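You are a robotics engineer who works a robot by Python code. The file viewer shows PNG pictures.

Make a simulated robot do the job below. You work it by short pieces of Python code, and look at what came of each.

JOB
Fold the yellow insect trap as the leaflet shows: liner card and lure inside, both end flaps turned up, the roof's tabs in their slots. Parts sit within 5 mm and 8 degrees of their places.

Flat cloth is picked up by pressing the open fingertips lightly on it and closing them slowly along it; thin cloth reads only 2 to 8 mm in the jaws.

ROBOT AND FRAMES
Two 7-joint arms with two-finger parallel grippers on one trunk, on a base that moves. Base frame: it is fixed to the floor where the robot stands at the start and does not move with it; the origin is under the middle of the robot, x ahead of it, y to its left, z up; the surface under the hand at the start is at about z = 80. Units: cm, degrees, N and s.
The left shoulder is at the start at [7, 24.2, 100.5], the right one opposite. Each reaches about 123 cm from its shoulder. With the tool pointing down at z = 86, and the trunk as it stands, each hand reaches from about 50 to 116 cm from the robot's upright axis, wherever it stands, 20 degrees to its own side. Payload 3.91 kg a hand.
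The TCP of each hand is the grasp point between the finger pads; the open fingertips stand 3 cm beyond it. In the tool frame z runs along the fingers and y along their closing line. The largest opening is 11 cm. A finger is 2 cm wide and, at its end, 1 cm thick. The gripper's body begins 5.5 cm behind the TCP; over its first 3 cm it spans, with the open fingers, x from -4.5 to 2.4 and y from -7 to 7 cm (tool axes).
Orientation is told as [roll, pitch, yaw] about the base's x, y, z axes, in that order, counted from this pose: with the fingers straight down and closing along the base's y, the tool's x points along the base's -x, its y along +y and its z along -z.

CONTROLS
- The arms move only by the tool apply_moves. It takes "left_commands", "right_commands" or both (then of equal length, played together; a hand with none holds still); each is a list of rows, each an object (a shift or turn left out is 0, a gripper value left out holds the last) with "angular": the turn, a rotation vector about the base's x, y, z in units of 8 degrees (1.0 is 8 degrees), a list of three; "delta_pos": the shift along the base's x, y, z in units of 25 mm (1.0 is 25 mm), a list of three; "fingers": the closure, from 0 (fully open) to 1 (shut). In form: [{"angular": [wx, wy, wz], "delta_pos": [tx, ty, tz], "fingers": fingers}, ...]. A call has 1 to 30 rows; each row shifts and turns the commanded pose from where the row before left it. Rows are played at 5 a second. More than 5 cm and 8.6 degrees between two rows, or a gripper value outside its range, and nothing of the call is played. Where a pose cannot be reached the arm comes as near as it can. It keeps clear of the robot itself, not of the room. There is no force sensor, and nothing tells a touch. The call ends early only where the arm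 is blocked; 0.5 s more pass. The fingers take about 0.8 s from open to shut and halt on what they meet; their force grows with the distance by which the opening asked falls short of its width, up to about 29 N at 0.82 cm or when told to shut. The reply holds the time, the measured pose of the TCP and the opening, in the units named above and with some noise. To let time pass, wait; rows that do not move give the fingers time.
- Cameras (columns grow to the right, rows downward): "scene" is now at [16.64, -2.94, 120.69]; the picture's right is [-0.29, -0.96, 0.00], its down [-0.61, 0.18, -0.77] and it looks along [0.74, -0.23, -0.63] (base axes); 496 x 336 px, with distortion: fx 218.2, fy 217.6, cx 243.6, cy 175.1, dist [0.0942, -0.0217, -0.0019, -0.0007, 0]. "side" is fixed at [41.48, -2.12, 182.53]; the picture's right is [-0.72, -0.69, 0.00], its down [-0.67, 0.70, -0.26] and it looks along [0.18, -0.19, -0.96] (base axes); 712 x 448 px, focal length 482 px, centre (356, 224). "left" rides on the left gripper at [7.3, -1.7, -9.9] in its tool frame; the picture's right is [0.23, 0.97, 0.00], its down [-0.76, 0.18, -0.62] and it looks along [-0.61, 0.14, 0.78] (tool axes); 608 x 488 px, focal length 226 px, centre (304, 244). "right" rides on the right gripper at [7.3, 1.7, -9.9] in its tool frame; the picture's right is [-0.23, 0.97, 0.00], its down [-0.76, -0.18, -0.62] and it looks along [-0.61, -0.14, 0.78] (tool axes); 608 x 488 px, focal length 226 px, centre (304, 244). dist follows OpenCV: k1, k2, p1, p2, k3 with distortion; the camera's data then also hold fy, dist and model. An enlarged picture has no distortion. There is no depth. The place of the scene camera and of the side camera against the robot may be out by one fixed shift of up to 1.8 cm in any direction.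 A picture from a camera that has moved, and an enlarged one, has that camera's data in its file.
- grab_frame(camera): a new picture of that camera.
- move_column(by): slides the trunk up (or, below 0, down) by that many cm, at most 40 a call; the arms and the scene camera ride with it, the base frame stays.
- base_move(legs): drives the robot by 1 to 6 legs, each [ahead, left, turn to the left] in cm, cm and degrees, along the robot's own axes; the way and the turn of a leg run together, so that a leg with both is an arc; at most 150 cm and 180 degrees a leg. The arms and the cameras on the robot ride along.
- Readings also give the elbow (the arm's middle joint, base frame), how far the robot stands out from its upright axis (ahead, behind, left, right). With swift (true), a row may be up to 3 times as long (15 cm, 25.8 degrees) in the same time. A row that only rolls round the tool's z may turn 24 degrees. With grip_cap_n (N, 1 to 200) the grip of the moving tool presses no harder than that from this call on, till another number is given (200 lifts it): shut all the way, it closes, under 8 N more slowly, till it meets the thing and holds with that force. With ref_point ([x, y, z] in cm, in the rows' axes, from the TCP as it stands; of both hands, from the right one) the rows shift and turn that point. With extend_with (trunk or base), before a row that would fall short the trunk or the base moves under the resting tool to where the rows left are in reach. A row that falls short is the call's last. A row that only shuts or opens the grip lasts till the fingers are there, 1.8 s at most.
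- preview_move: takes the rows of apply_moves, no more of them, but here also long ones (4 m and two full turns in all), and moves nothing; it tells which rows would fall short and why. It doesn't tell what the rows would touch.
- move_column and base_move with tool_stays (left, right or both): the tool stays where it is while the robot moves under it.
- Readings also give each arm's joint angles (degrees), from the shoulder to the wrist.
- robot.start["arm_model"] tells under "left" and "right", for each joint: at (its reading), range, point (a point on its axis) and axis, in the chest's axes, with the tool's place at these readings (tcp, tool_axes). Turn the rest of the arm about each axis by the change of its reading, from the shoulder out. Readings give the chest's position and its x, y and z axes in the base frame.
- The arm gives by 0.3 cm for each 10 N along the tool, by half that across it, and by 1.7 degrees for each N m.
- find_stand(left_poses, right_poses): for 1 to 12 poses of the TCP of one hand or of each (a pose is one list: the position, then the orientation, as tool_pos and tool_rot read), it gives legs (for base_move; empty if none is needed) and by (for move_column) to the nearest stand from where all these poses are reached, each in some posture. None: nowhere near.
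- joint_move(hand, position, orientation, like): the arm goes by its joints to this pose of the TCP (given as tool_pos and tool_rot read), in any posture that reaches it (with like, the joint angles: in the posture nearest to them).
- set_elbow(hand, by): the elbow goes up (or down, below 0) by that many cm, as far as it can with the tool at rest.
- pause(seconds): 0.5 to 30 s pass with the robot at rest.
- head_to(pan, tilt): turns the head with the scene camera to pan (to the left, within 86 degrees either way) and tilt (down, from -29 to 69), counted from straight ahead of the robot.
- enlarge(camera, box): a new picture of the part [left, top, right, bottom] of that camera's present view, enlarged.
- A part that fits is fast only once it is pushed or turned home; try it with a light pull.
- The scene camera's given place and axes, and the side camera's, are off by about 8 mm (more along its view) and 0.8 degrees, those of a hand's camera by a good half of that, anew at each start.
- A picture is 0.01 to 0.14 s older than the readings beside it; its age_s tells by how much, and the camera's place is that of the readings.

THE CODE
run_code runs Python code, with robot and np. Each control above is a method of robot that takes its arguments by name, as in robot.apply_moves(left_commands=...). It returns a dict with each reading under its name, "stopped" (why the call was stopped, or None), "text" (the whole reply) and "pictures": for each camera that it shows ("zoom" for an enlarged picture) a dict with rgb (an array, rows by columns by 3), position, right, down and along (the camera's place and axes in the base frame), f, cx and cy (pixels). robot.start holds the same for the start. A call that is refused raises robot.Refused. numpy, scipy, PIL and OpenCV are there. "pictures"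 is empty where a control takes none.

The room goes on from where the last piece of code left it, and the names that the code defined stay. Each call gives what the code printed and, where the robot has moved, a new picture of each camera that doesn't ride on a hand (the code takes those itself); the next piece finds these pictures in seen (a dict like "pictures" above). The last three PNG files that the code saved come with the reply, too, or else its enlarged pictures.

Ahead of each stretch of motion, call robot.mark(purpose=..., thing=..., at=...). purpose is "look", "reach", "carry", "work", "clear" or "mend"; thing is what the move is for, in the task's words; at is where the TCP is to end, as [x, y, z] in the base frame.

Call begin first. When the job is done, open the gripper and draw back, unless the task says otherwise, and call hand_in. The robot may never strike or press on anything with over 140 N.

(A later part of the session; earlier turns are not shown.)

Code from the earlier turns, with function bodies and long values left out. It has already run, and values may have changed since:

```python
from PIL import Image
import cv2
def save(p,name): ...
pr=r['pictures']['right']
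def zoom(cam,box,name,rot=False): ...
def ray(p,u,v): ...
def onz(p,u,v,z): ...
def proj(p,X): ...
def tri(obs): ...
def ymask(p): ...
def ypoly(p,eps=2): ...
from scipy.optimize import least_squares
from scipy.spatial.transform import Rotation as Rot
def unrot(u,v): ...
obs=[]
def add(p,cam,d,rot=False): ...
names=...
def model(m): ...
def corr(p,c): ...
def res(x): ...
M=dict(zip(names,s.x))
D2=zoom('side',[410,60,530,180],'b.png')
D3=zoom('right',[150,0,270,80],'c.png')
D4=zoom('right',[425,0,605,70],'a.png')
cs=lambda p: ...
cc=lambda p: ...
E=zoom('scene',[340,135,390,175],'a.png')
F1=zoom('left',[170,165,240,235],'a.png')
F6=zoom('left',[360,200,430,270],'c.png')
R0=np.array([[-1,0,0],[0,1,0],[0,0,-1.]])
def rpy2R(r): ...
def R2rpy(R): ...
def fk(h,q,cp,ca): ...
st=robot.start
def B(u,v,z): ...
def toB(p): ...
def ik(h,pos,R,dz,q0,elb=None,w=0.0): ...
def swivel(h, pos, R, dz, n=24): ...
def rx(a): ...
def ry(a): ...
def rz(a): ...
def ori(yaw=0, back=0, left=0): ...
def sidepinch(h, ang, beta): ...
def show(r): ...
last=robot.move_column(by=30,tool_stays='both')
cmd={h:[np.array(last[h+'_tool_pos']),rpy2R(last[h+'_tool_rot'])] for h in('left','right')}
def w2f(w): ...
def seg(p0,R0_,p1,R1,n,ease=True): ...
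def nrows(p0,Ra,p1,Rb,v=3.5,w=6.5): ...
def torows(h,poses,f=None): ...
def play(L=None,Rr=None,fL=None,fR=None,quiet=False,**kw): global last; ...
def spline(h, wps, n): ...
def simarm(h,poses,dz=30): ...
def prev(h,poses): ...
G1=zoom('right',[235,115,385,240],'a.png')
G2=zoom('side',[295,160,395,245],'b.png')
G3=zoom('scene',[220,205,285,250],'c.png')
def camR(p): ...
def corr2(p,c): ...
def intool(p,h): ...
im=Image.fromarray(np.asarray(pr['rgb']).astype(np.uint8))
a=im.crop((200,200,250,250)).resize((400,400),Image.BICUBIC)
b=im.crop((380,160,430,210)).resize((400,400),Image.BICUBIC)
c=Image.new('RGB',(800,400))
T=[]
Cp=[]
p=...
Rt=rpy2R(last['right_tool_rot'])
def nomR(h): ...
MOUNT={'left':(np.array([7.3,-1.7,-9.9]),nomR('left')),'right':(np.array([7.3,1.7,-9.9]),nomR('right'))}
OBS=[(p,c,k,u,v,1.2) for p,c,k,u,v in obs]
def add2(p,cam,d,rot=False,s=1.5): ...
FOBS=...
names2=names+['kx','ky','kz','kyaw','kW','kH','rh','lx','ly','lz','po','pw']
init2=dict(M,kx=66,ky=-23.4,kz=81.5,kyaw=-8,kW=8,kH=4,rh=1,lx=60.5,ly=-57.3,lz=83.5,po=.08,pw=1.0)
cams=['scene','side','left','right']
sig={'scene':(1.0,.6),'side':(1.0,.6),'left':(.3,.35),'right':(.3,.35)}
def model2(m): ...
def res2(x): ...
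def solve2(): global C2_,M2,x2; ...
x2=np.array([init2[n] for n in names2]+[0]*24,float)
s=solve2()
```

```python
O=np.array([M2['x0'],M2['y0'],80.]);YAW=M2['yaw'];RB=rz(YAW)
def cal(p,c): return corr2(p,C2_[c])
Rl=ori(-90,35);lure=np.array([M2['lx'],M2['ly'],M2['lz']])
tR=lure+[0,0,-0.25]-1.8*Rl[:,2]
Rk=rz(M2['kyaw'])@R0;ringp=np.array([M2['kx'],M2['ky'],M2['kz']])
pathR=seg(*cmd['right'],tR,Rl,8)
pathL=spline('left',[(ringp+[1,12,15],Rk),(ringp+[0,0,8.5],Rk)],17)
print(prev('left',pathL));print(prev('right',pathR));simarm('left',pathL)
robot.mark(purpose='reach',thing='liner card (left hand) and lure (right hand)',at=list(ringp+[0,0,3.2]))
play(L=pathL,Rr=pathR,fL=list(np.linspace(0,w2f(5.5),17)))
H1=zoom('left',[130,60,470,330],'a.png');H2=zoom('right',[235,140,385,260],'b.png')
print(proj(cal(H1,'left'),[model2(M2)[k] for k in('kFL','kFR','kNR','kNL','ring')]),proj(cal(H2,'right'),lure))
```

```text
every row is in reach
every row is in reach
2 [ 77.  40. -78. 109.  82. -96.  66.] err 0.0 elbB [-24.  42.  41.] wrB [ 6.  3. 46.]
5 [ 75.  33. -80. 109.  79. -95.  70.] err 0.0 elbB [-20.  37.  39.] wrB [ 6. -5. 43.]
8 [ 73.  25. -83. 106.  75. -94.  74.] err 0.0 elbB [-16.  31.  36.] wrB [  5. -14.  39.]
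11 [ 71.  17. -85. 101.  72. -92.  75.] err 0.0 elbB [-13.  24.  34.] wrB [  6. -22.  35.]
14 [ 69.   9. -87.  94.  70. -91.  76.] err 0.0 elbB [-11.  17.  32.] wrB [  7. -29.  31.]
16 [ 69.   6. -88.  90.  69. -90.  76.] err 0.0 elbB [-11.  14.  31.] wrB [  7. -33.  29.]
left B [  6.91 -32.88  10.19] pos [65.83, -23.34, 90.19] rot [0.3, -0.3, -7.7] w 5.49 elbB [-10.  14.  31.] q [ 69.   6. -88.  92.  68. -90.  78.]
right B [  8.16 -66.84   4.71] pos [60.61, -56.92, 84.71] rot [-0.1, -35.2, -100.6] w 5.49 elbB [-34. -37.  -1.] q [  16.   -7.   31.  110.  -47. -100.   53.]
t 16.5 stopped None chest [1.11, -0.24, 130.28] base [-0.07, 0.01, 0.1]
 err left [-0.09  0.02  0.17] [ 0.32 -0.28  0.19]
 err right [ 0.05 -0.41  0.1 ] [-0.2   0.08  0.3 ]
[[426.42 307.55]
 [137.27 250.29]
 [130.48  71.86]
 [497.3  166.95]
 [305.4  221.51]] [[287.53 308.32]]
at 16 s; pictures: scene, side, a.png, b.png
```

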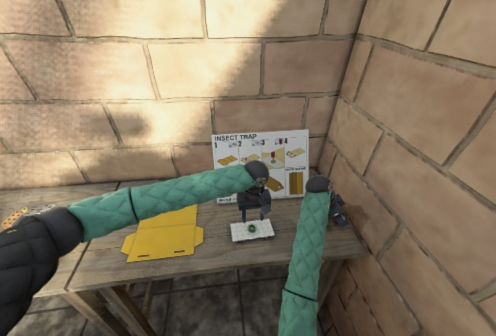

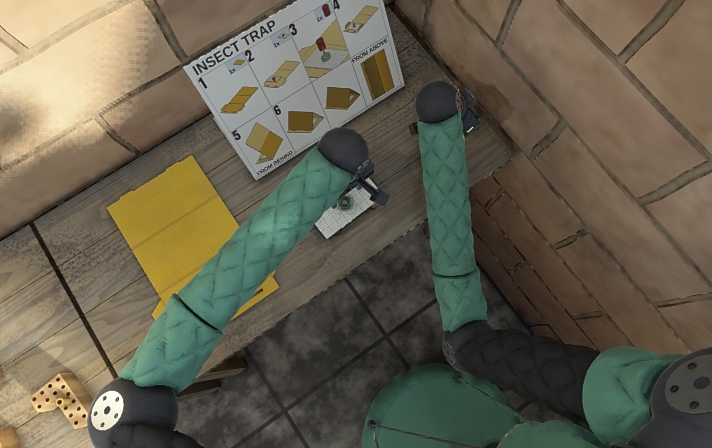

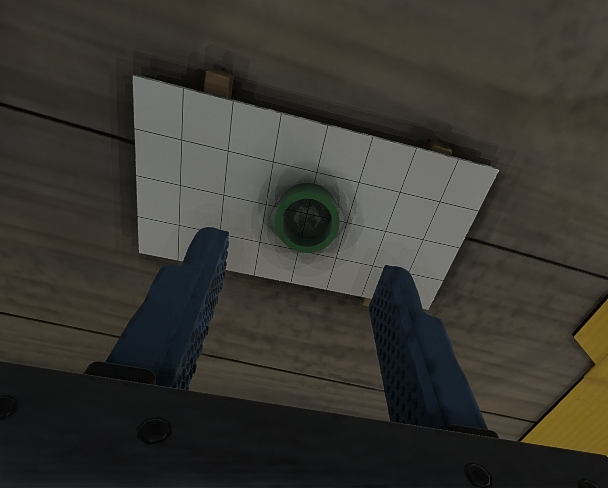

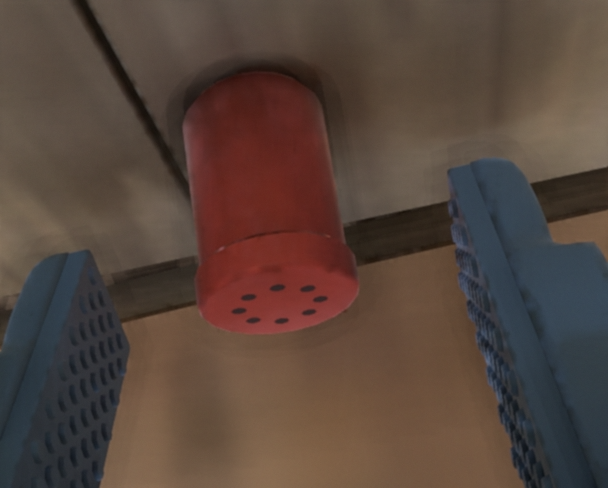

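```python
def toolfromcam(p,h):
    R=camR(p)@MOUNT[h][1].T;return np.array(p['position'])-R@MOUNT[h][0],R
for p,h in((H1,'left'),(H2,'right')):
    t,R=toolfromcam(p,h);print(h,t,R2rpy(R),'read',last[h+'_tool_pos'],last[h+'_tool_rot'],'cmd',cmd[h][0])
add2(H1,'left',dict(kFL=(429,309),kFR=(138,252),kNR=(133,74),kNL=(499,169),ring=(307,223)),s=2)
add2(H2,'right',dict(lure=(280,304)),s=5)
FOBS+=[(H2,'right',(1,-2.745),89,249,3),(H2,'right',(-1,-2.745),130,347,3),(H2,'right',(1,2.745),447,170,3),(H1,'left',(1,-2.745),228,231,2),(H1,'left',(1,2.745),385,265,2),(H1,'left',(-1,2.745),369,306,2)]
s=solve2()
t,R=toolfromcam(H2,'right');lure=np.array([M2['lx'],M2['ly'],M2['lz']]);print('cap in tool',R.T@(lure-[0,0,.25]-t))
q=cal(H2,'right')
for a,b,z in[((183,125),(324,105),80.3),((196,290),(359,275),83.2)]:
    d=np.linalg.norm(lure*[1,1,0]+[0,0,z]-q['position']);print('diam',2*d*np.sin(np.arccos(ray(q,*a)[1]@ray(q,*b)[1])/2))
```

```text
left [ 65.83 -23.42  90.37] [ 0.29 -0.36 -7.64] read [65.83, -23.34, 90.19] [0.3, -0.3, -7.7] cmd [ 65.91 -23.38  90.02]
right [ 60.39 -56.84  84.6 ] [  -0.11  -35.11 -100.71] read [60.61, -56.92, 84.71] [-0.1, -35.2, -100.6] cmd [ 60.63 -56.51  84.61]
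x0 65.31(0.07), y0 10.27(0.06), z0 80.27(0.10), yaw -10.96(0.08), W 11.00(0.02), F 13.57(0.04), fn 2.77(0.03), ff 12.32(0.04), fh 3.15(0.02), ftn 4.47(0.03), ftf 10.66(0.03), aL 0.02(0.28), aR -0.02(0.28), so 7.82(0.02), si 4.15(0.01), sn 1.36(0.02), sf 1.99(0.02), L1 12.07(0.06), L2 11.57(0.06), a1 -0.03(0.09), a2 0.01(0.10), to 7.70(0.03), ti 4.27(0.02), th 0.39(0.03), tb 0.22(0.02), kx 65.93(0.05), ky -23.31(0.04), kz 81.61(0.10), kyaw -7.89(0.14), kW 7.96(0.02), kH 3.97(0.02), rh 1.18(0.11), lx 60.44(0.05), ly -57.44(0.07), lz 83.41(0.07), po 0.10(0.02), pw 0.97(0.01)
[[ 0.74 -0.91 -0.22  0.12  0.6   0.45]
 [-0.29 -0.43 -0.84 -0.25 -0.1  -0.01]
 [ 0.3   0.06 -0.15  0.12 -0.1   0.14]
 [ 0.02  0.23  0.02 -0.57 -0.04  0.43]] 0.5514446744420691
cap in tool [0.36 0.16 1.51]
diam 2.1824051891299376
diam 2.3626489008371796
at 16 s; pictures: none, as the robot has not moved
```

```python
O=np.array([M2['x0'],M2['y0'],80.]);YAW=M2['yaw'];RB=rz(YAW)
ringp=np.array([M2['kx'],M2['ky'],M2['kz']])
pathL=seg(*cmd['left'],ringp+[0.05,0,3.12],Rk,5)
pathR=seg(*cmd['right'],cmd['right'][0]+RB@np.array([0.08,0.4,0]),cmd['right'][1],4)
play(L=pathL,Rr=pathR,quiet=True)
play(L=[cmd['left']],Rr=[cmd['right']],fL=1.0,fR=1.0,grip_cap_n=20)
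H3=zoom('left',[60,0,560,330],'a.png');H4=zoom('right',[245,150,375,255],'b.png')
```

```text
left B [  7.07 -32.95   5.  ] pos [65.99, -23.42, 85.0] rot [0.1, 0.1, -7.6] w 2.91 elbB [-11.  14.  29.] q [ 66.   6. -90.  89.  66. -87.  76.]
right B [  8.12 -66.41   4.66] pos [60.66, -56.47, 84.66] rot [-0.1, -34.9, -100.6] w 2.06 elbB [-34. -37.  -0.] q [  16.   -7.   31.  110.  -48. -100.   53.]
t 19.6 stopped None chest [1.24, -0.19, 130.39] base [-0.07, 0.01, 0.1]
 err left [ 0.03 -0.11  0.27] [0.09 0.11 0.29]
 err right [-0.06 -0.36  0.05] [0.1  0.08 0.3 ]
at 20 s; pictures: scene, side, a.png, b.png
```

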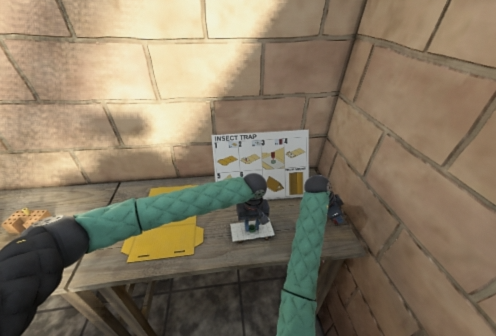

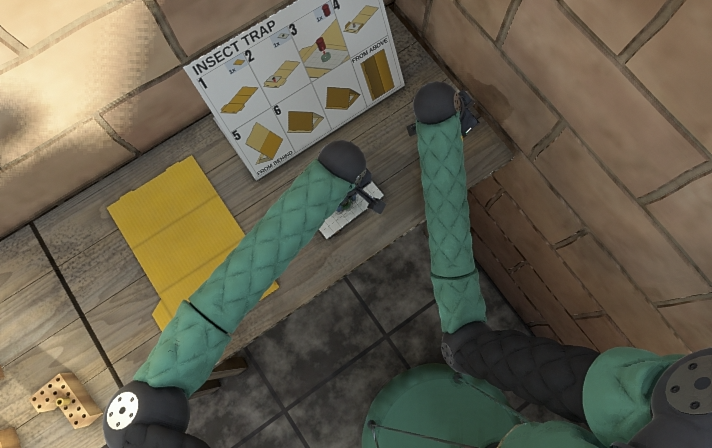

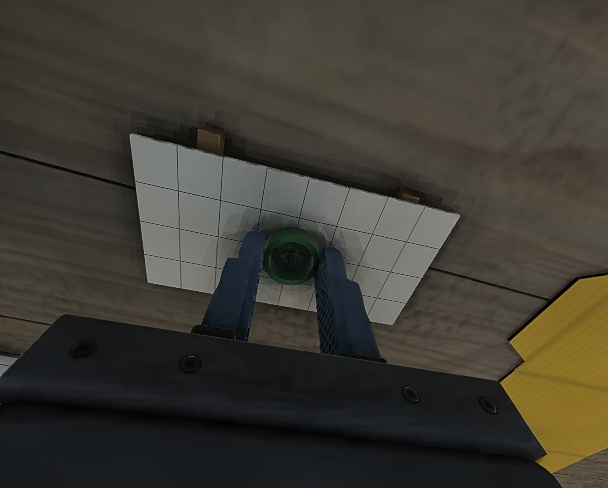

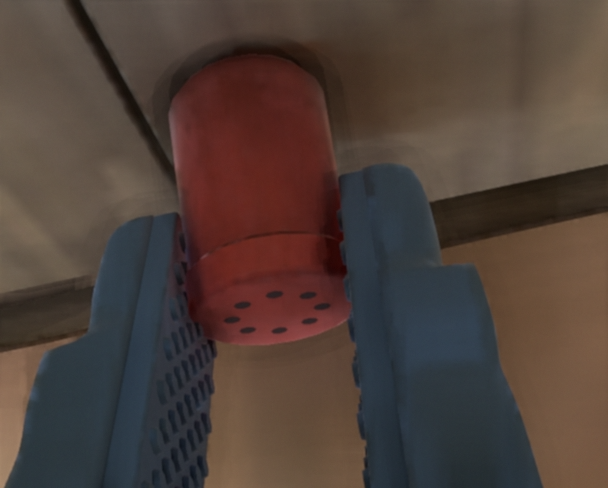

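```python
pathL=spline('left',[(cmd['left'][0]+RB@np.array([0,1,3]),Rk),(B(7.5,-8,8),ori(0.7)),(B(7.5,0,5.3),ori(0))],18)
pathR=spline('right',[(cmd['right'][0]+RB@np.array([0,1.5,3.5]),Rl),(B(7,-50,12),ori(-60,35)),(B(5,-27,12),ori(0,35))],18)
print(prev('left',pathL));print(prev('right',pathR));simarm('right',pathR)
try: print(robot.preview_move(left_commands=torows('left',pathL),right_commands=torows('right',pathR))['text'])
except robot.Refused as e: print(e)
```

```text
every row is in reach
right hand would fall short: row 9, 10, 11, 12, 13, 14, 15, 16, 17, 18 (row 9: the arm would meet the other arm; short by 1.2 cm and 3.0 degrees; the last pose is in reach with the trunk moved by 5.0 cm; with extend_with the robot looks for a place from which the rows are in reach)
2 [  17.   -8.   27.  113.  -49. -103.   48.] err 0.0 elbB [-33. -36.   0.] wrB [  7. -52.  25.]
5 [  13.  -11.   18.  120.  -46. -103.   39.] err 0.0 elbB [-37. -33.  -1.] wrB [  3. -44.  27.]
8 [   9.  -12.   10.  124.  -40. -100.   30.] err 0.0 elbB [-41. -32.  -1.] wrB [ -1. -37.  28.]
11 [  6. -12.   3. 126. -32. -98.  21.] err 0.0 elbB [-44. -32.  -2.] wrB [ -4. -32.  28.]
14 [  4. -11.  -2. 127. -24. -97.  13.] err 0.0 elbB [-45. -33.  -2.] wrB [ -5. -29.  28.]
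17 [  4. -10.  -6. 127. -18. -96.   7.] err 0.0 elbB [-45. -34.  -2.] wrB [ -6. -27.  28.]
every row is in reach
at 20 s; pictures: scene, side
```

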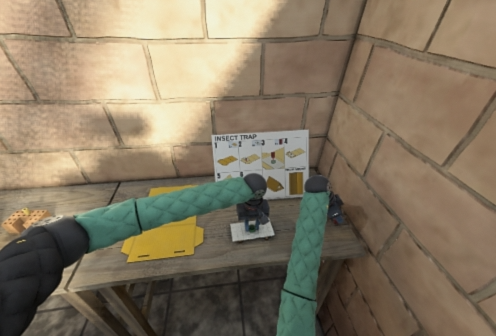

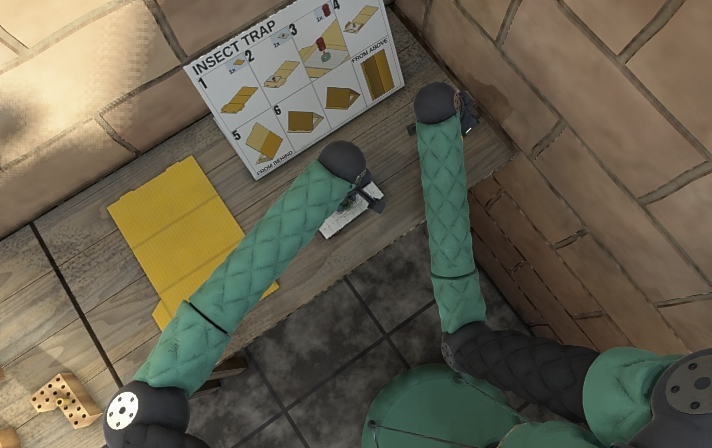

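```python
robot.mark(purpose='carry',thing='liner card',at=list(B(7.5,0,3.8)))
play(L=pathL,Rr=pathR)
I1=zoom('left',[110,50,500,360],'a.png');I2=zoom('right',[245,150,375,255],'b.png')
```

```text
left B [7.51 0.01 5.56] pos [72.69, 8.86, 85.56] rot [-0.1, 0.1, -10.8] w 2.91 elbB [-24.  39.  33.] q [ 68.  36. -88. 102.  69. -83.  57.]
right B [  4.67 -27.04  12.12] pos [64.76, -17.16, 92.12] rot [0.0, -35.1, -10.9] w 2.03 elbB [-44. -39.  -3.] q [  4.  -5.  -9. 128. -15. -98.  12.]
t 24.3 stopped None chest [1.04, 0.26, 130.38] base [-0.07, 0.01, 0.1]
 err left [0.01 0.01 0.26] [-0.1   0.1   0.16]
 err right [-0.33 -0.04  0.12] [ 0.   -0.1   0.06]
at 24 s; pictures: scene, side, a.png, b.png
```

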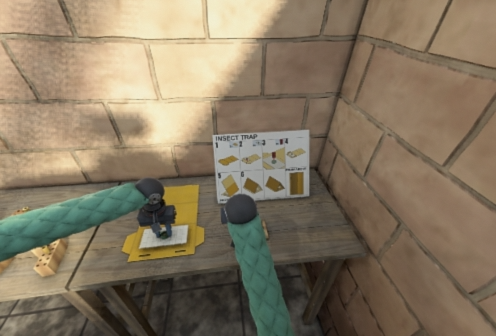

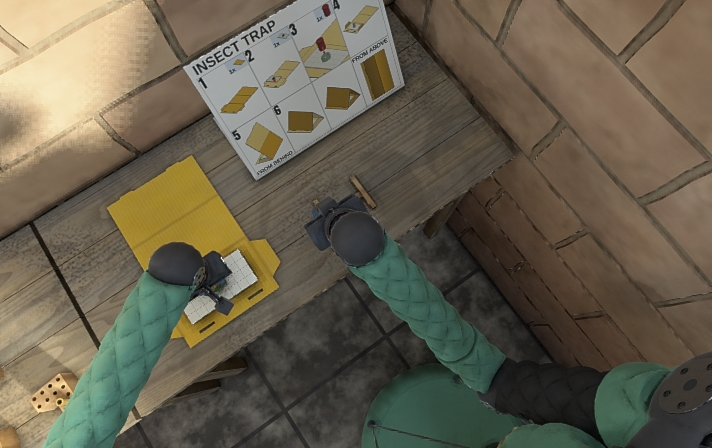

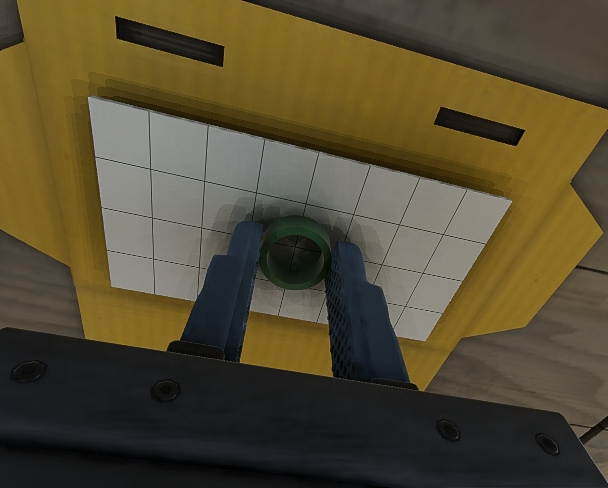

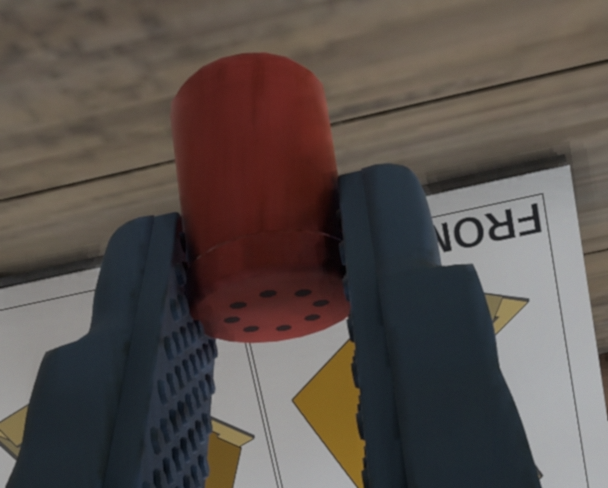

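```python
ML=dict(M2,x0=0,y0=0,z0=0,yaw=0,aL=0,aR=0,a1=0,a2=0);PL=model(ML)
def pnp(p,pts,uv,R_init,t_init):
    pts=np.array(pts,float);uv=np.array(uv,float)
    def f(x): return (proj(p,(Rot.from_rotvec(np.radians(x[3:])).as_matrix()@R_init@pts.T).T+t_init+x[:3])-uv).ravel()
    s=least_squares(f,np.zeros(6));return Rot.from_rotvec(np.radians(s.x[3:])).as_matrix()@R_init,t_init+s.x[:3],np.sqrt(np.mean(s.fun**2))
q=cal(I1,'left')
d=dict(sRnr=(115,16),sRnl=(224,46),sRfl=(223,67),sRfr=(116,39),sLnr=(441,106),sLnl=(525,130),sLfl=(518,147),sLfr=(434,124),Lnr=(570,183),Lnt=(603,232),Lft=(526,326),Lfr=(463,337),Rnr=(23,42),Rfr=(69,266))
Rf,tf,e=pnp(q,[PL[k] for k in d],list(d.values()),RB,B(0,0,.27));print('floor',toB(tf),Rot.from_matrix(RB.T@Rf).as_euler('xyz',degrees=True),e)
kW,kH=M2['kW'],M2['kH']
Rc,tc,e=pnp(q,[(-kH,-kW,0),(-kH,kW,0),(kH,kW,0),(kH,-kW,0)],[(89,96),(512,200),(425,341),(111,287)],RB,B(7.5,0,2.2));print('liner',toB(tc),Rot.from_matrix(RB.T@Rc).as_euler('xyz',degrees=True),e)
print('liner in floor',Rf.T@(tc-tf),Rot.from_matrix(Rf.T@Rc).as_euler('xyz',degrees=True))
print(toB(toolfromcam(I1,'left')[0]))
```

```text
floor [-0.08 -0.01  0.36] [-0.03 -0.01  0.18] 0.7382491650542551
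liner [ 7.5  -0.16  2.17] [-0.6  -0.66 -0.08] 0.1576809715102214
liner in floor [ 7.58 -0.17  1.8 ] [-0.57 -0.64 -0.25]
[ 7.51 -0.17  5.67]
at 24 s; pictures: none, as the robot has not moved
```

```python
pathL=seg(*cmd['left'],cmd['left'][0]+RB@np.array([-0.02,0.15,-1.62]),ori(0.15),4)
play(L=pathL)
I3=zoom('left',[110,50,500,360],'a.png')
```

```text
left B [7.39 0.06 4.03] pos [72.58, 8.93, 84.03] rot [0.3, 0.1, -10.9] w 2.91 elbB [-24.  39.  32.] q [ 67.  36. -89. 101.  68. -82.  56.]
right B [  4.65 -27.05  12.14] pos [64.74, -17.17, 92.14] rot [0.0, -35.1, -10.9] w 2.03 elbB [-44. -38.  -3.] q [  4.  -5.  -9. 128. -15. -98.  12.]
t 25.4 stopped None chest [1.02, 0.26, 130.38] base [-0.07, 0.01, 0.1]
 err left [-0.09 -0.09  0.35] [ 0.3   0.1  -0.09]
 err right [-0.35 -0.05  0.14] [ 0.   -0.1   0.06]
at 25 s; pictures: scene, side, a.png
```

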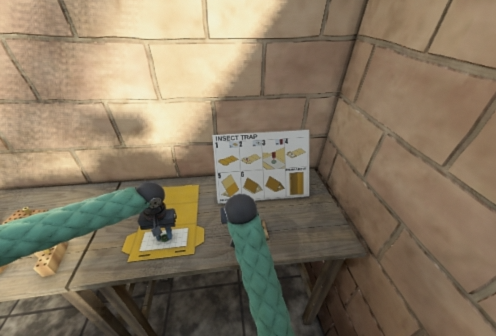

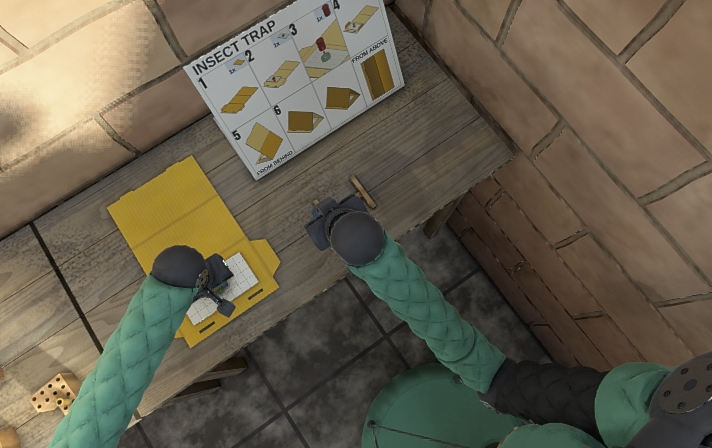

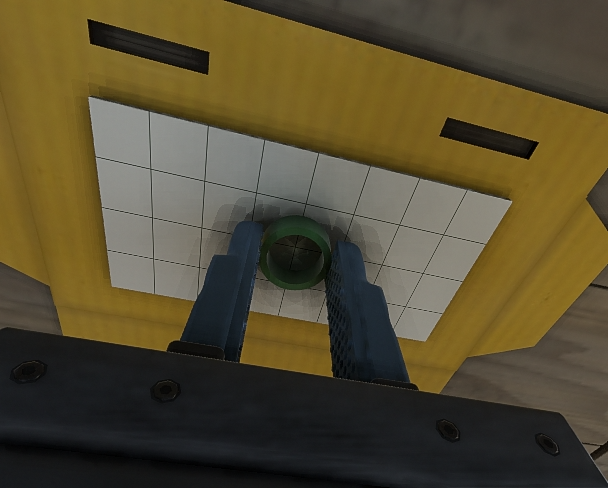

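```python
q=cal(I3,'left')
d=dict(sRnr=(87,19),sRnl=(210,52),sRfl=(209,74),sRfr=(89,43),sLnr=(448,117),sLnl=(538,141),sLfl=(529,159),sLfr=(440,136),Lnr=(586,198),Lft=(534,346),Lfr=(469,357),Rfr=(48,287))
Rf,tf,e=pnp(q,[PL[k] for k in d],list(d.values()),RB,B(0,0,.27));print('floor',toB(tf),Rot.from_matrix(RB.T@Rf).as_euler('xyz',degrees=True),e)
Rc,tc,e=pnp(q,[(-kH,-kW,0),(-kH,kW,0),(kH,kW,0),(kH,-kW,0)],[(89.5,96.5),(512,200),(425,341.5),(112,287.5)],RB,B(7.5,0,.5));print('liner',toB(tc),e)
print('liner in floor',Rf.T@(tc-tf),Rot.from_matrix(Rf.T@Rc).as_euler('xyz',degrees=True))
print(toB(toolfromcam(I3,'left')[0]))
# lure in the right tool frame
q=cal(intool(I2,'right'),'right');o,dv=ray(q,276,310)
Rg=rpy2R([-0.1,-35,-100.65]);g=Rg.T@(lure-np.array([60.58,-56.45,84.62]));print('from grasp pose',g,'on ray',o+dv*((g-o)@dv))
up=Rg.T@np.array([0,0,1.]);LT=o+dv*((g-o)@dv)
def circ(c,ax,r,n=48):
    ax=np.array(ax,float)/np.linalg.norm(ax);a=np.cross(ax,[0.3,1,0.1]);a/=np.linalg.norm(a);b=np.cross(ax,a);t=np.linspace(0,2*np.pi,n)
    return np.array(c)+r*(np.outer(np.cos(t),a)+np.outer(np.sin(t),b))
def overlay(p,q,curves,name,rot=False):
    im=np.asarray(p['rgb']).astype(np.uint8).copy();im=cv2.convertScaleAbs(im,alpha=1.5)
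    for c in curves: cv2.polylines(im,[np.round(proj(q,c)*8).astype(np.int32)],False,(0,255,255),1,cv2.LINE_AA,3)
    Image.fromarray(im[::-1,::-1] if rot else im).save(name)
overlay(I2,q,[circ(LT,up,1.12),circ(LT-3.42*up,up,1.03),circ(LT-.55*up,up,1.14)],'b.png')
```

```text
floor [0.04 0.2  0.3 ] [-0.18 -0.49  0.04] 0.650345837435715
liner [7.5  0.23 0.58] 0.2888285641075673
liner in floor [7.47 0.02 0.22] [-0.04 -0.28 -0.13]
[7.51 0.2  4.09]
from grasp pose [-0.12  0.05  1.56] on ray [-0.03  0.02  1.62]
at 25 s; pictures: b.png
```

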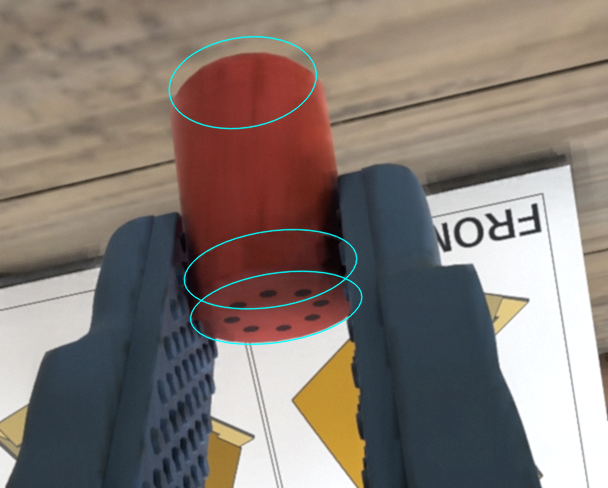

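```python
robot.mark(purpose='clear',thing='liner card',at=list(B(7.5,17,8)))
play(L=[cmd['left']],fL=w2f(4.6),quiet=True)
LB=LT-3.3*up+np.array([0,.08,0]);Ri=ori(0,35)
tI=B(7.5,0.05,2.35)-Ri@LB
pathL=spline('left',[(cmd['left'][0]+[0,0,2.8],ori(0)),(B(7.5,17.5,8),ori(0,0,4))],9)
pathR=spline('right',[(tI+RB@np.array([0,-5,2.5]),Ri),(tI,Ri)],12);pathR=[cmd['right']]*3+pathR
pl_=pathL+[pathL[-1]]*(len(pathR)-len(pathL))
t=robot.preview_move(left_commands=torows('left',pl_),right_commands=torows('right',pathR))['text'];print(t)
if t.startswith('every'):
    robot.mark(purpose='carry',thing='lure',at=list(tI))
    play(L=pathL,Rr=pathR)
    J1=zoom('right',[235,110,375,255],'a.png',True);J2=zoom('left',[0,0,304,244],'b.png',True)
```

```text
every row is in reach
left B [ 7.38 17.49  8.39] pos [75.89, 26.04, 88.39] rot [-3.9, -0.1, -11.0] w 4.6 elbB [-33.  47.  37.] q [ 68.  50. -85. 101.  76. -79.  40.]
right B [ 6.42 -0.37  6.85] pos [71.55, 8.69, 86.85] rot [0.0, -35.1, -10.9] w 2.03 elbB [-35. -34.  -0.] q [ 16.  -6. -35. 106. -20. -96.  40.]
t 29.6 stopped None chest [1.07, 0.5, 130.48] base [-0.07, 0.01, 0.1]
 err left [-0.12 -0.01  0.39] [ 0.1  -0.1  -0.04]
 err right [-0.13 -0.32 -0.11] [ 0.   -0.1   0.06]
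at 30 s; pictures: scene, side, a.png, b.png
```

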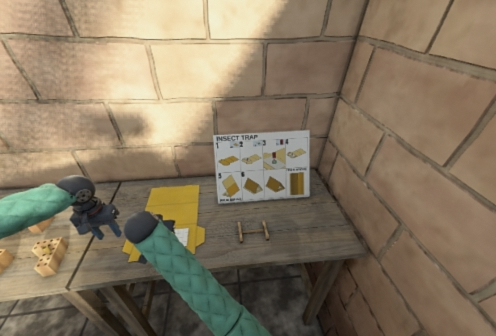

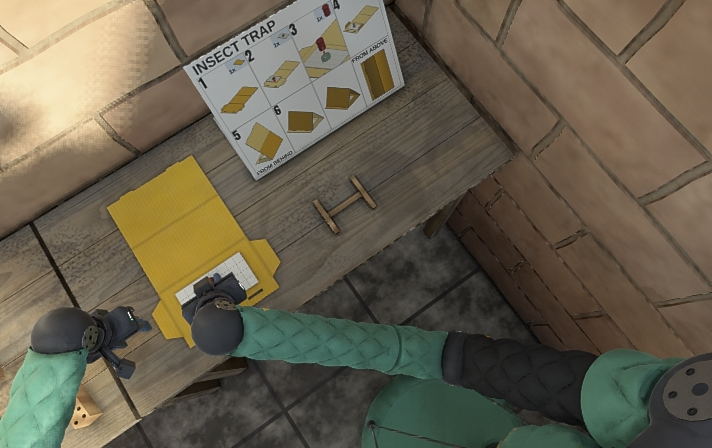

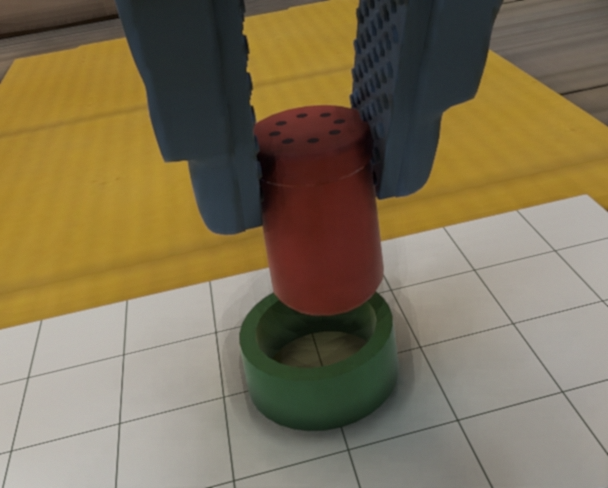

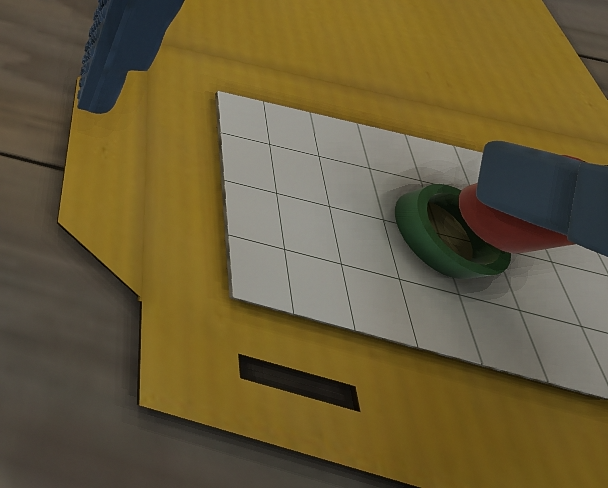

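```python
K1=zoom('right',[265,120,345,215],'a.png');K2=zoom('left',[20,85,125,165],'b.png')
def hsvm(p,kind):
    im=np.asarray(p['rgb']).astype(np.float32);im=cv2.GaussianBlur(im,(0,0),0.8);r,g,b=im[...,0],im[...,1],im[...,2]
    if kind=='red': return (r>1.45*g)&(r>1.45*b)&(r>25)
    if kind=='green': return (g>1.22*r)&(g>1.15*b)
    if kind=='blue': return (b>1.15*r)&(b>g*1.02)
def edgepts(p,kind,avoid,dil=7):
    m=hsvm(p,kind).astype(np.uint8);m=cv2.morphologyEx(m,cv2.MORPH_OPEN,np.ones((3,3)))
    av=np.zeros_like(m)
    for a in avoid: av|=cv2.morphologyEx(hsvm(p,a).astype(np.uint8),cv2.MORPH_OPEN,np.ones((5,5)))
    av=cv2.dilate(av,np.ones((2*dil+1,2*dil+1)))
    c=max(cv2.findContours(m,cv2.RETR_EXTERNAL,cv2.CHAIN_APPROX_NONE)[0],key=cv2.contourArea)
    hull=cv2.convexHull(c);c=c[:,0]
    return np.array([x for x in c if not av[x[1],x[0]] and 2<x[0]<m.shape[1]-3 and 2<x[1]<m.shape[0]-3 and cv2.pointPolygonTest(hull,(float(x[0]),float(x[1])),True)<12],float)[::3]
def sildist(q,P3,pts):
    from scipy.spatial import ConvexHull
    eq=ConvexHull(proj(q,P3)).equations
    return (pts@eq[:,:2].T+eq[:,2]).max(1)
views=[(K1,cal(K1,'right')),(K2,cal(K2,'left'))]
ge=[edgepts(p,'green',['red','blue']) for p,q in views];re_=[edgepts(p,'red',['blue']) for p,q in views]
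Z=np.array([0,0,1.])
def ringP(c,r,h): return np.r_[circ(c,Z,r),circ(c+h*Z,Z,r)]
def lureP(c,ax,r,ch): ax=ax/np.linalg.norm(ax);return np.r_[circ(c,ax,r-ch),circ(c+ch*ax,ax,r),circ(c+3.0*ax,ax,r)]
def fr(x):
    r=[]
    for i,(p,q) in enumerate(views):
        q=dict(q);q['position']=q['position']+(x[5:8] if i==0 else 0)
        r+=list(sildist(q,ringP(B(*x[:3]),x[3],x[4]),ge[i]))
    return np.r_[r,x[5:8]/.02,(x[2]-.55)/.02]
sr=least_squares(fr,[7.5,0,.55,1.5,1.2,0,0,0],loss='soft_l1');print('ring',sr.x,np.median(abs(sr.fun)))
views[0][1]['position']=views[0][1]['position']+sr.x[5:8]
# only the lower body outline
keep=[]
for i,(p,q) in enumerate(views):
    a=proj(q,B(7.5,-.3,2.2))[0];b=proj(q,B(7.5,-.3,4.6))[0];s_=((re_[i]-a)@(b-a))/((b-a)@(b-a));keep.append(re_[i][s_<.85])
def fl(x): return np.r_[np.concatenate([sildist(q,lureP(B(*x[:3]),RB@np.array([x[3],x[4],1]),x[5],x[6]),keep[i]) for i,(p,q) in enumerate(views)]),x[3]/.01,x[4]/.01,(x[6]-.1)/.02]
sl=least_squares(fl,[7.5,-.3,2.2,0,0,1.05,.1],loss='soft_l1');print('lure',sl.x,np.median(abs(sl.fun)))
x=sl.x
for (p,q),n in zip(views,('a.png','b.png')):
    ax=RB@np.array([x[3],x[4],1]);c=B(*x[:3]);rc=B(*sr.x[:3])
    overlay(p,q,[circ(c,ax,x[5]-x[6]),circ(c+x[6]*ax,ax,x[5]),circ(c+3.3*ax,ax,1.12),circ(rc,Z,sr.x[3]),circ(rc+sr.x[4]*Z,Z,sr.x[3]),circ(rc+sr.x[4]*Z,Z,1.12)],n,True)
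```

```text
ring [7.38 0.13 0.42 1.45 1.21 0.01 0.01 0.11] 1.0064659207650948
lure [ 7.62 -0.27  2.25 -0.03 -0.02  1.07  0.13] 0.8659444536702523
at 30 s; pictures: a.png, b.png
```

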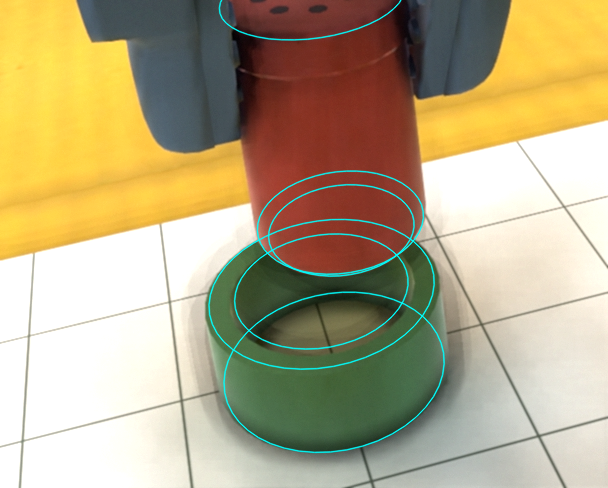

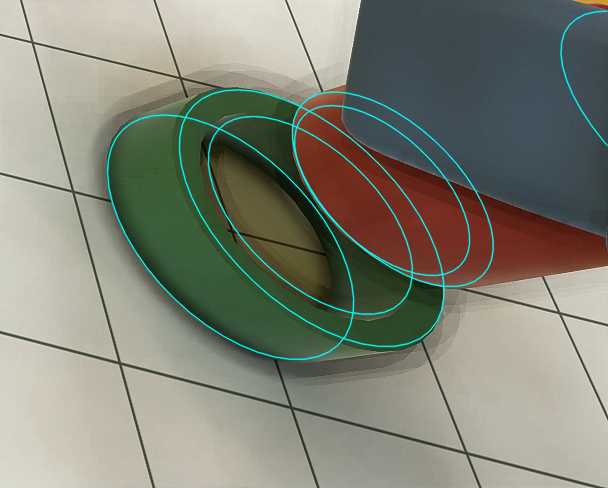

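```python
foot=cmd['right'][0]+cmd['right'][1]@LB
Ri2=RB@rx(-1)@ry(1.0)@RB.T@Ri
tI2=foot+RB@np.array([-0.2,0.35,-0.4])-Ri2@LB
play(Rr=seg(*cmd['right'],tI2,Ri2,2))
K1=zoom('right',[265,120,345,215],'a.png',True);K2=zoom('left',[20,85,125,165],'b.png',True)
```

```text
left B [ 7.39 17.49  8.39] pos [75.9, 26.04, 88.39] rot [-3.9, -0.1, -11.0] w 4.6 elbB [-33.  47.  37.] q [ 68.  50. -85. 101.  76. -79.  40.]
right B [6.3  0.16 6.69] pos [71.53, 9.23, 86.69] rot [-0.9, -33.9, -10.3] w 2.03 elbB [-35. -33.  -0.] q [ 16.  -6. -35. 105. -21. -97.  40.]
t 30.4 stopped None chest [1.08, 0.5, 130.48] base [-0.07, 0.01, 0.1]
 err left [-0.11 -0.01  0.39] [ 0.1  -0.1  -0.04]
 err right [-0.13 -0.22  0.11] [0.25 0.1  0.16]
at 30 s; pictures: scene, side, a.png, b.png
```

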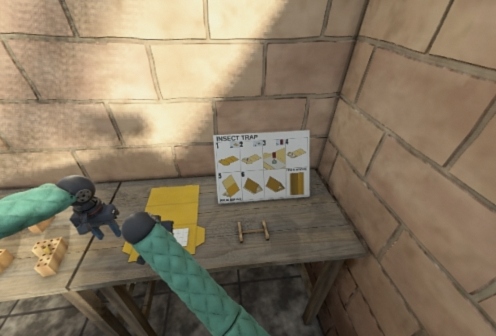

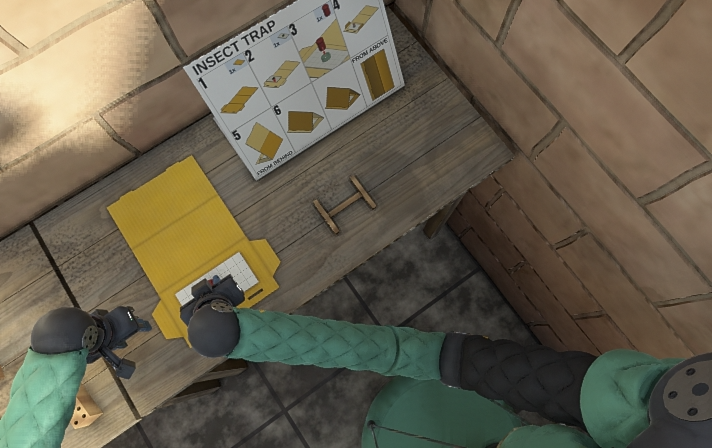

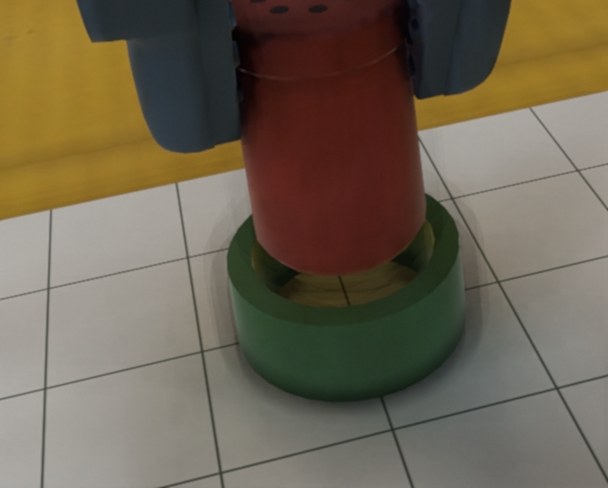

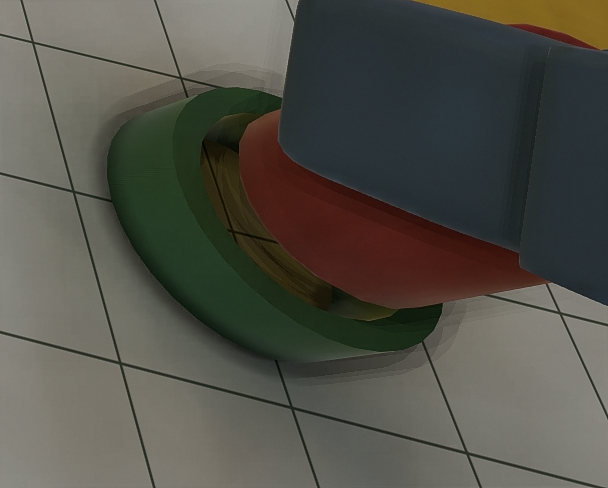

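```python
play(Rr=seg(*cmd['right'],cmd['right'][0]+[0,0,-1.5],Ri2,6,ease=False))
K3=zoom('right',[265,130,345,225],'a.png',True);K4=zoom('left',[20,85,125,165],'b.png',True)
```

```text
left B [ 7.38 17.49  8.41] pos [75.89, 26.04, 88.41] rot [-3.9, -0.1, -11.0] w 4.6 elbB [-33.  47.  37.] q [ 68.  50. -85. 101.  76. -79.  40.]
right B [6.29 0.22 5.21] pos [71.53, 9.29, 85.21] rot [-0.9, -34.1, -10.3] w 2.03 elbB [-35. -34.   0.] q [ 16.  -6. -35. 104. -21. -95.  40.]
t 31.9 stopped None chest [1.05, 0.49, 130.49] base [-0.07, 0.01, 0.1]
 err left [-0.12 -0.01  0.41] [ 0.1  -0.1  -0.04]
 err right [-0.14 -0.16  0.13] [ 0.25 -0.1   0.16]
at 32 s; pictures: scene, side, a.png, b.png
```

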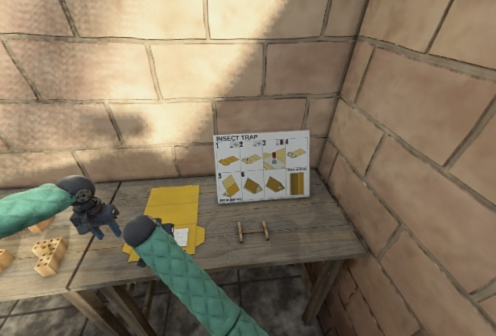

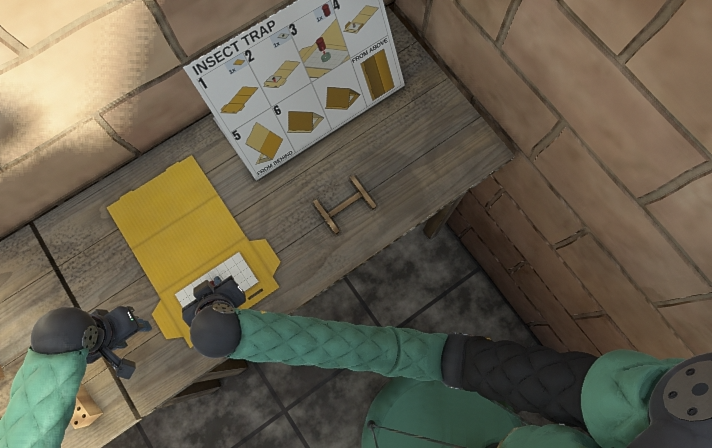

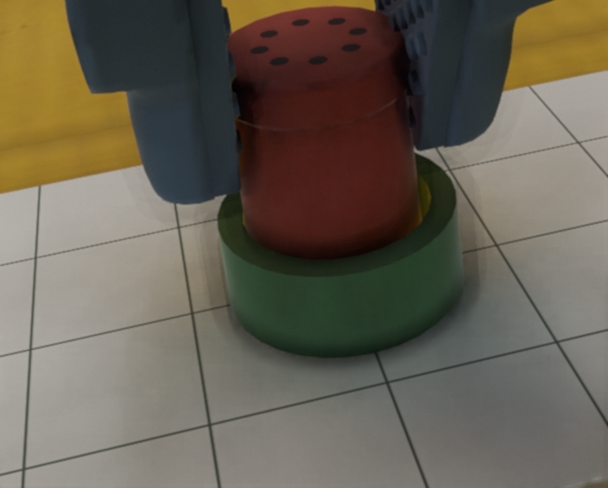

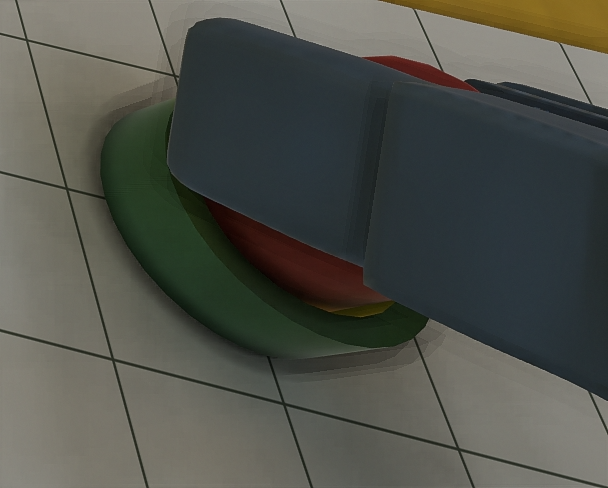

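```python
robot.mark(purpose='work',thing='lure (press home in the ring)',at=list(cmd['right'][0]+[0,0,-.3]))
play(Rr=seg(*cmd['right'],cmd['right'][0]+[0,0,-0.35],Ri2,2,ease=False))
K5=zoom('right',[265,130,345,225],'a.png',True);K6=zoom('left',[20,85,125,165],'b.png',True)
print(toB(toolfromcam(K3,'right')[0]),toB(toolfromcam(K5,'right')[0]))
```

```text
left B [ 7.36 17.46  8.42] pos [75.86, 26.02, 88.42] rot [-3.9, -0.1, -11.0] w 4.6 elbB [-33.  47.  37.] q [ 68.  50. -85. 101.  76. -78.  40.]
right B [6.26 0.22 5.18] pos [71.5, 9.3, 85.18] rot [-1.1, -34.5, -10.4] w 2.03 elbB [-35. -34.   0.] q [ 16.  -6. -35. 104. -21. -95.  41.]
t 32.5 stopped None chest [0.91, 0.39, 130.46] base [-0.07, 0.01, 0.1]
 err left [-0.14 -0.04  0.42] [ 0.1  -0.1  -0.04]
 err right [-0.17 -0.16  0.45] [ 0.09 -0.5  -0.05]
[6.12 0.23 5.15] [6.3  0.4  5.15]
at 33 s; pictures: scene, side, a.png, b.png
```

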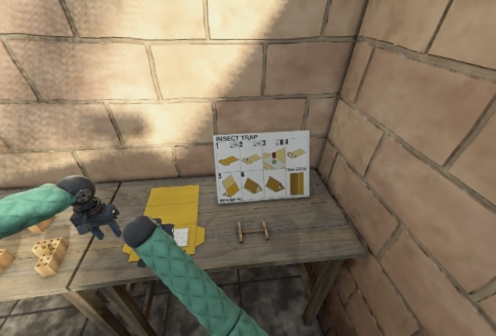

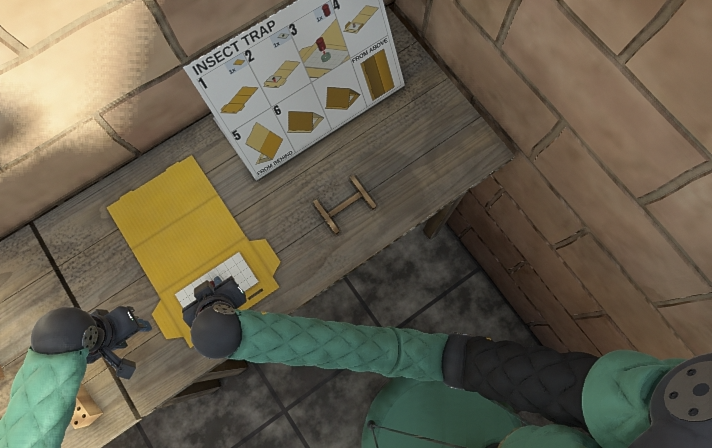

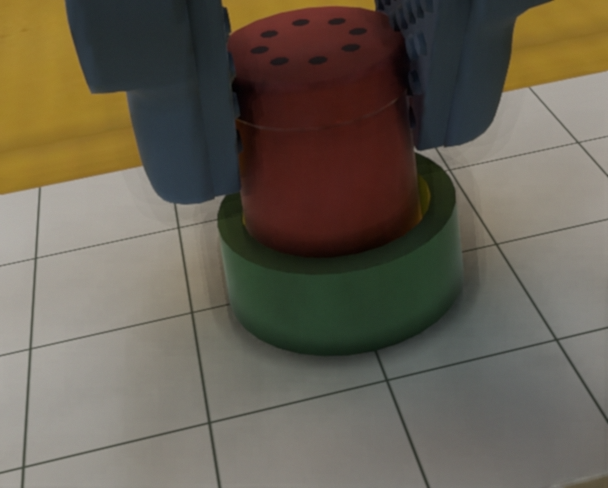

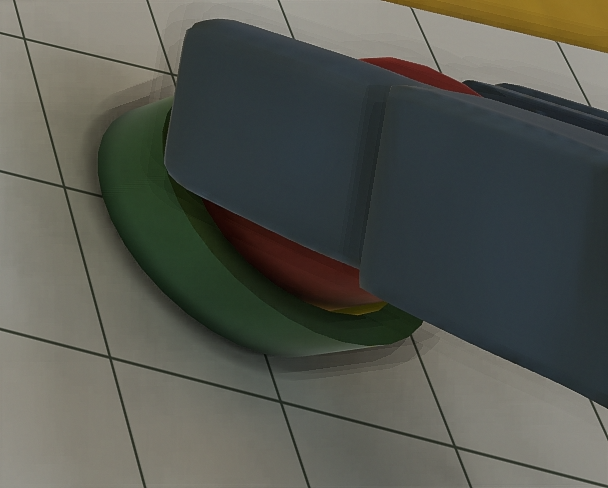

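```python
RH=ori(0,52)
offR=np.array([-0.13,-0.18,0.12]);offL=np.array([-0.1,0.0,0.35])
def BR(u,v,z): return B(*(np.array([u,v,z])-offR))
def BL(u,v,z): return B(*(np.array([u,v,z])-offL))
robot.mark(purpose='clear',thing='lure',at=list(BR(1,0,4)))
play(Rr=[(cmd['right'][0]+[0,0,.3],cmd['right'][1])],fR=w2f(4),quiet=True)
pathR=spline('right',[(BR(1.6,0,4.6),ori(0,50)),(BR(0.95,0,3.2),RH)],7)
RLf=ori(0,0,5);wL=4.6
padL=np.array([0,wL/2,3.0])       # lower edge of the outer pad, tool frame
tL=BL(7.8,14.85,0.7)-RLf@padL
pathL=seg(*cmd['left'],tL,RLf,7)
t=robot.preview_move(left_commands=torows('left',pathL),right_commands=torows('right',pathR))['text'];print(t)
if t.startswith('every'):
    robot.mark(purpose='reach',thing='trap floor (hold) and left end flap',at=list(tL))
    play(L=pathL,Rr=pathR,fR=[w2f(x) for x in (6,8,9.5,10,10,10,10)])
    N1=zoom('left',[100,40,440,310],'a.png',True);N2=zoom('right',[100,90,520,330],'b.png',True)
```

```text
every row is in reach
left B [ 7.68 12.66  3.8 ] pos [75.26, 21.24, 83.8] rot [-4.9, 0.1, -11.1] w 4.6 elbB [-31.  45.  34.] q [ 66.  46. -86.  99.  74. -76.  43.]
right B [0.84 0.07 3.14] pos [66.15, 10.18, 83.14] rot [0.0, -52.0, -10.6] w 10.04 elbB [-40. -39.  -3.] q [  9.  -0. -44. 108. -36. -82.  50.]
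t 35.3 stopped None chest [1.01, 0.39, 130.41] base [-0.07, 0.01, 0.1]
 err left [-0.22 -0.16  0.26] [ 0.1   0.1  -0.14]
 err right [-0.24 -0.11  0.06] [-0.    0.    0.36]
at 35 s; pictures: scene, side, a.png, b.png
```

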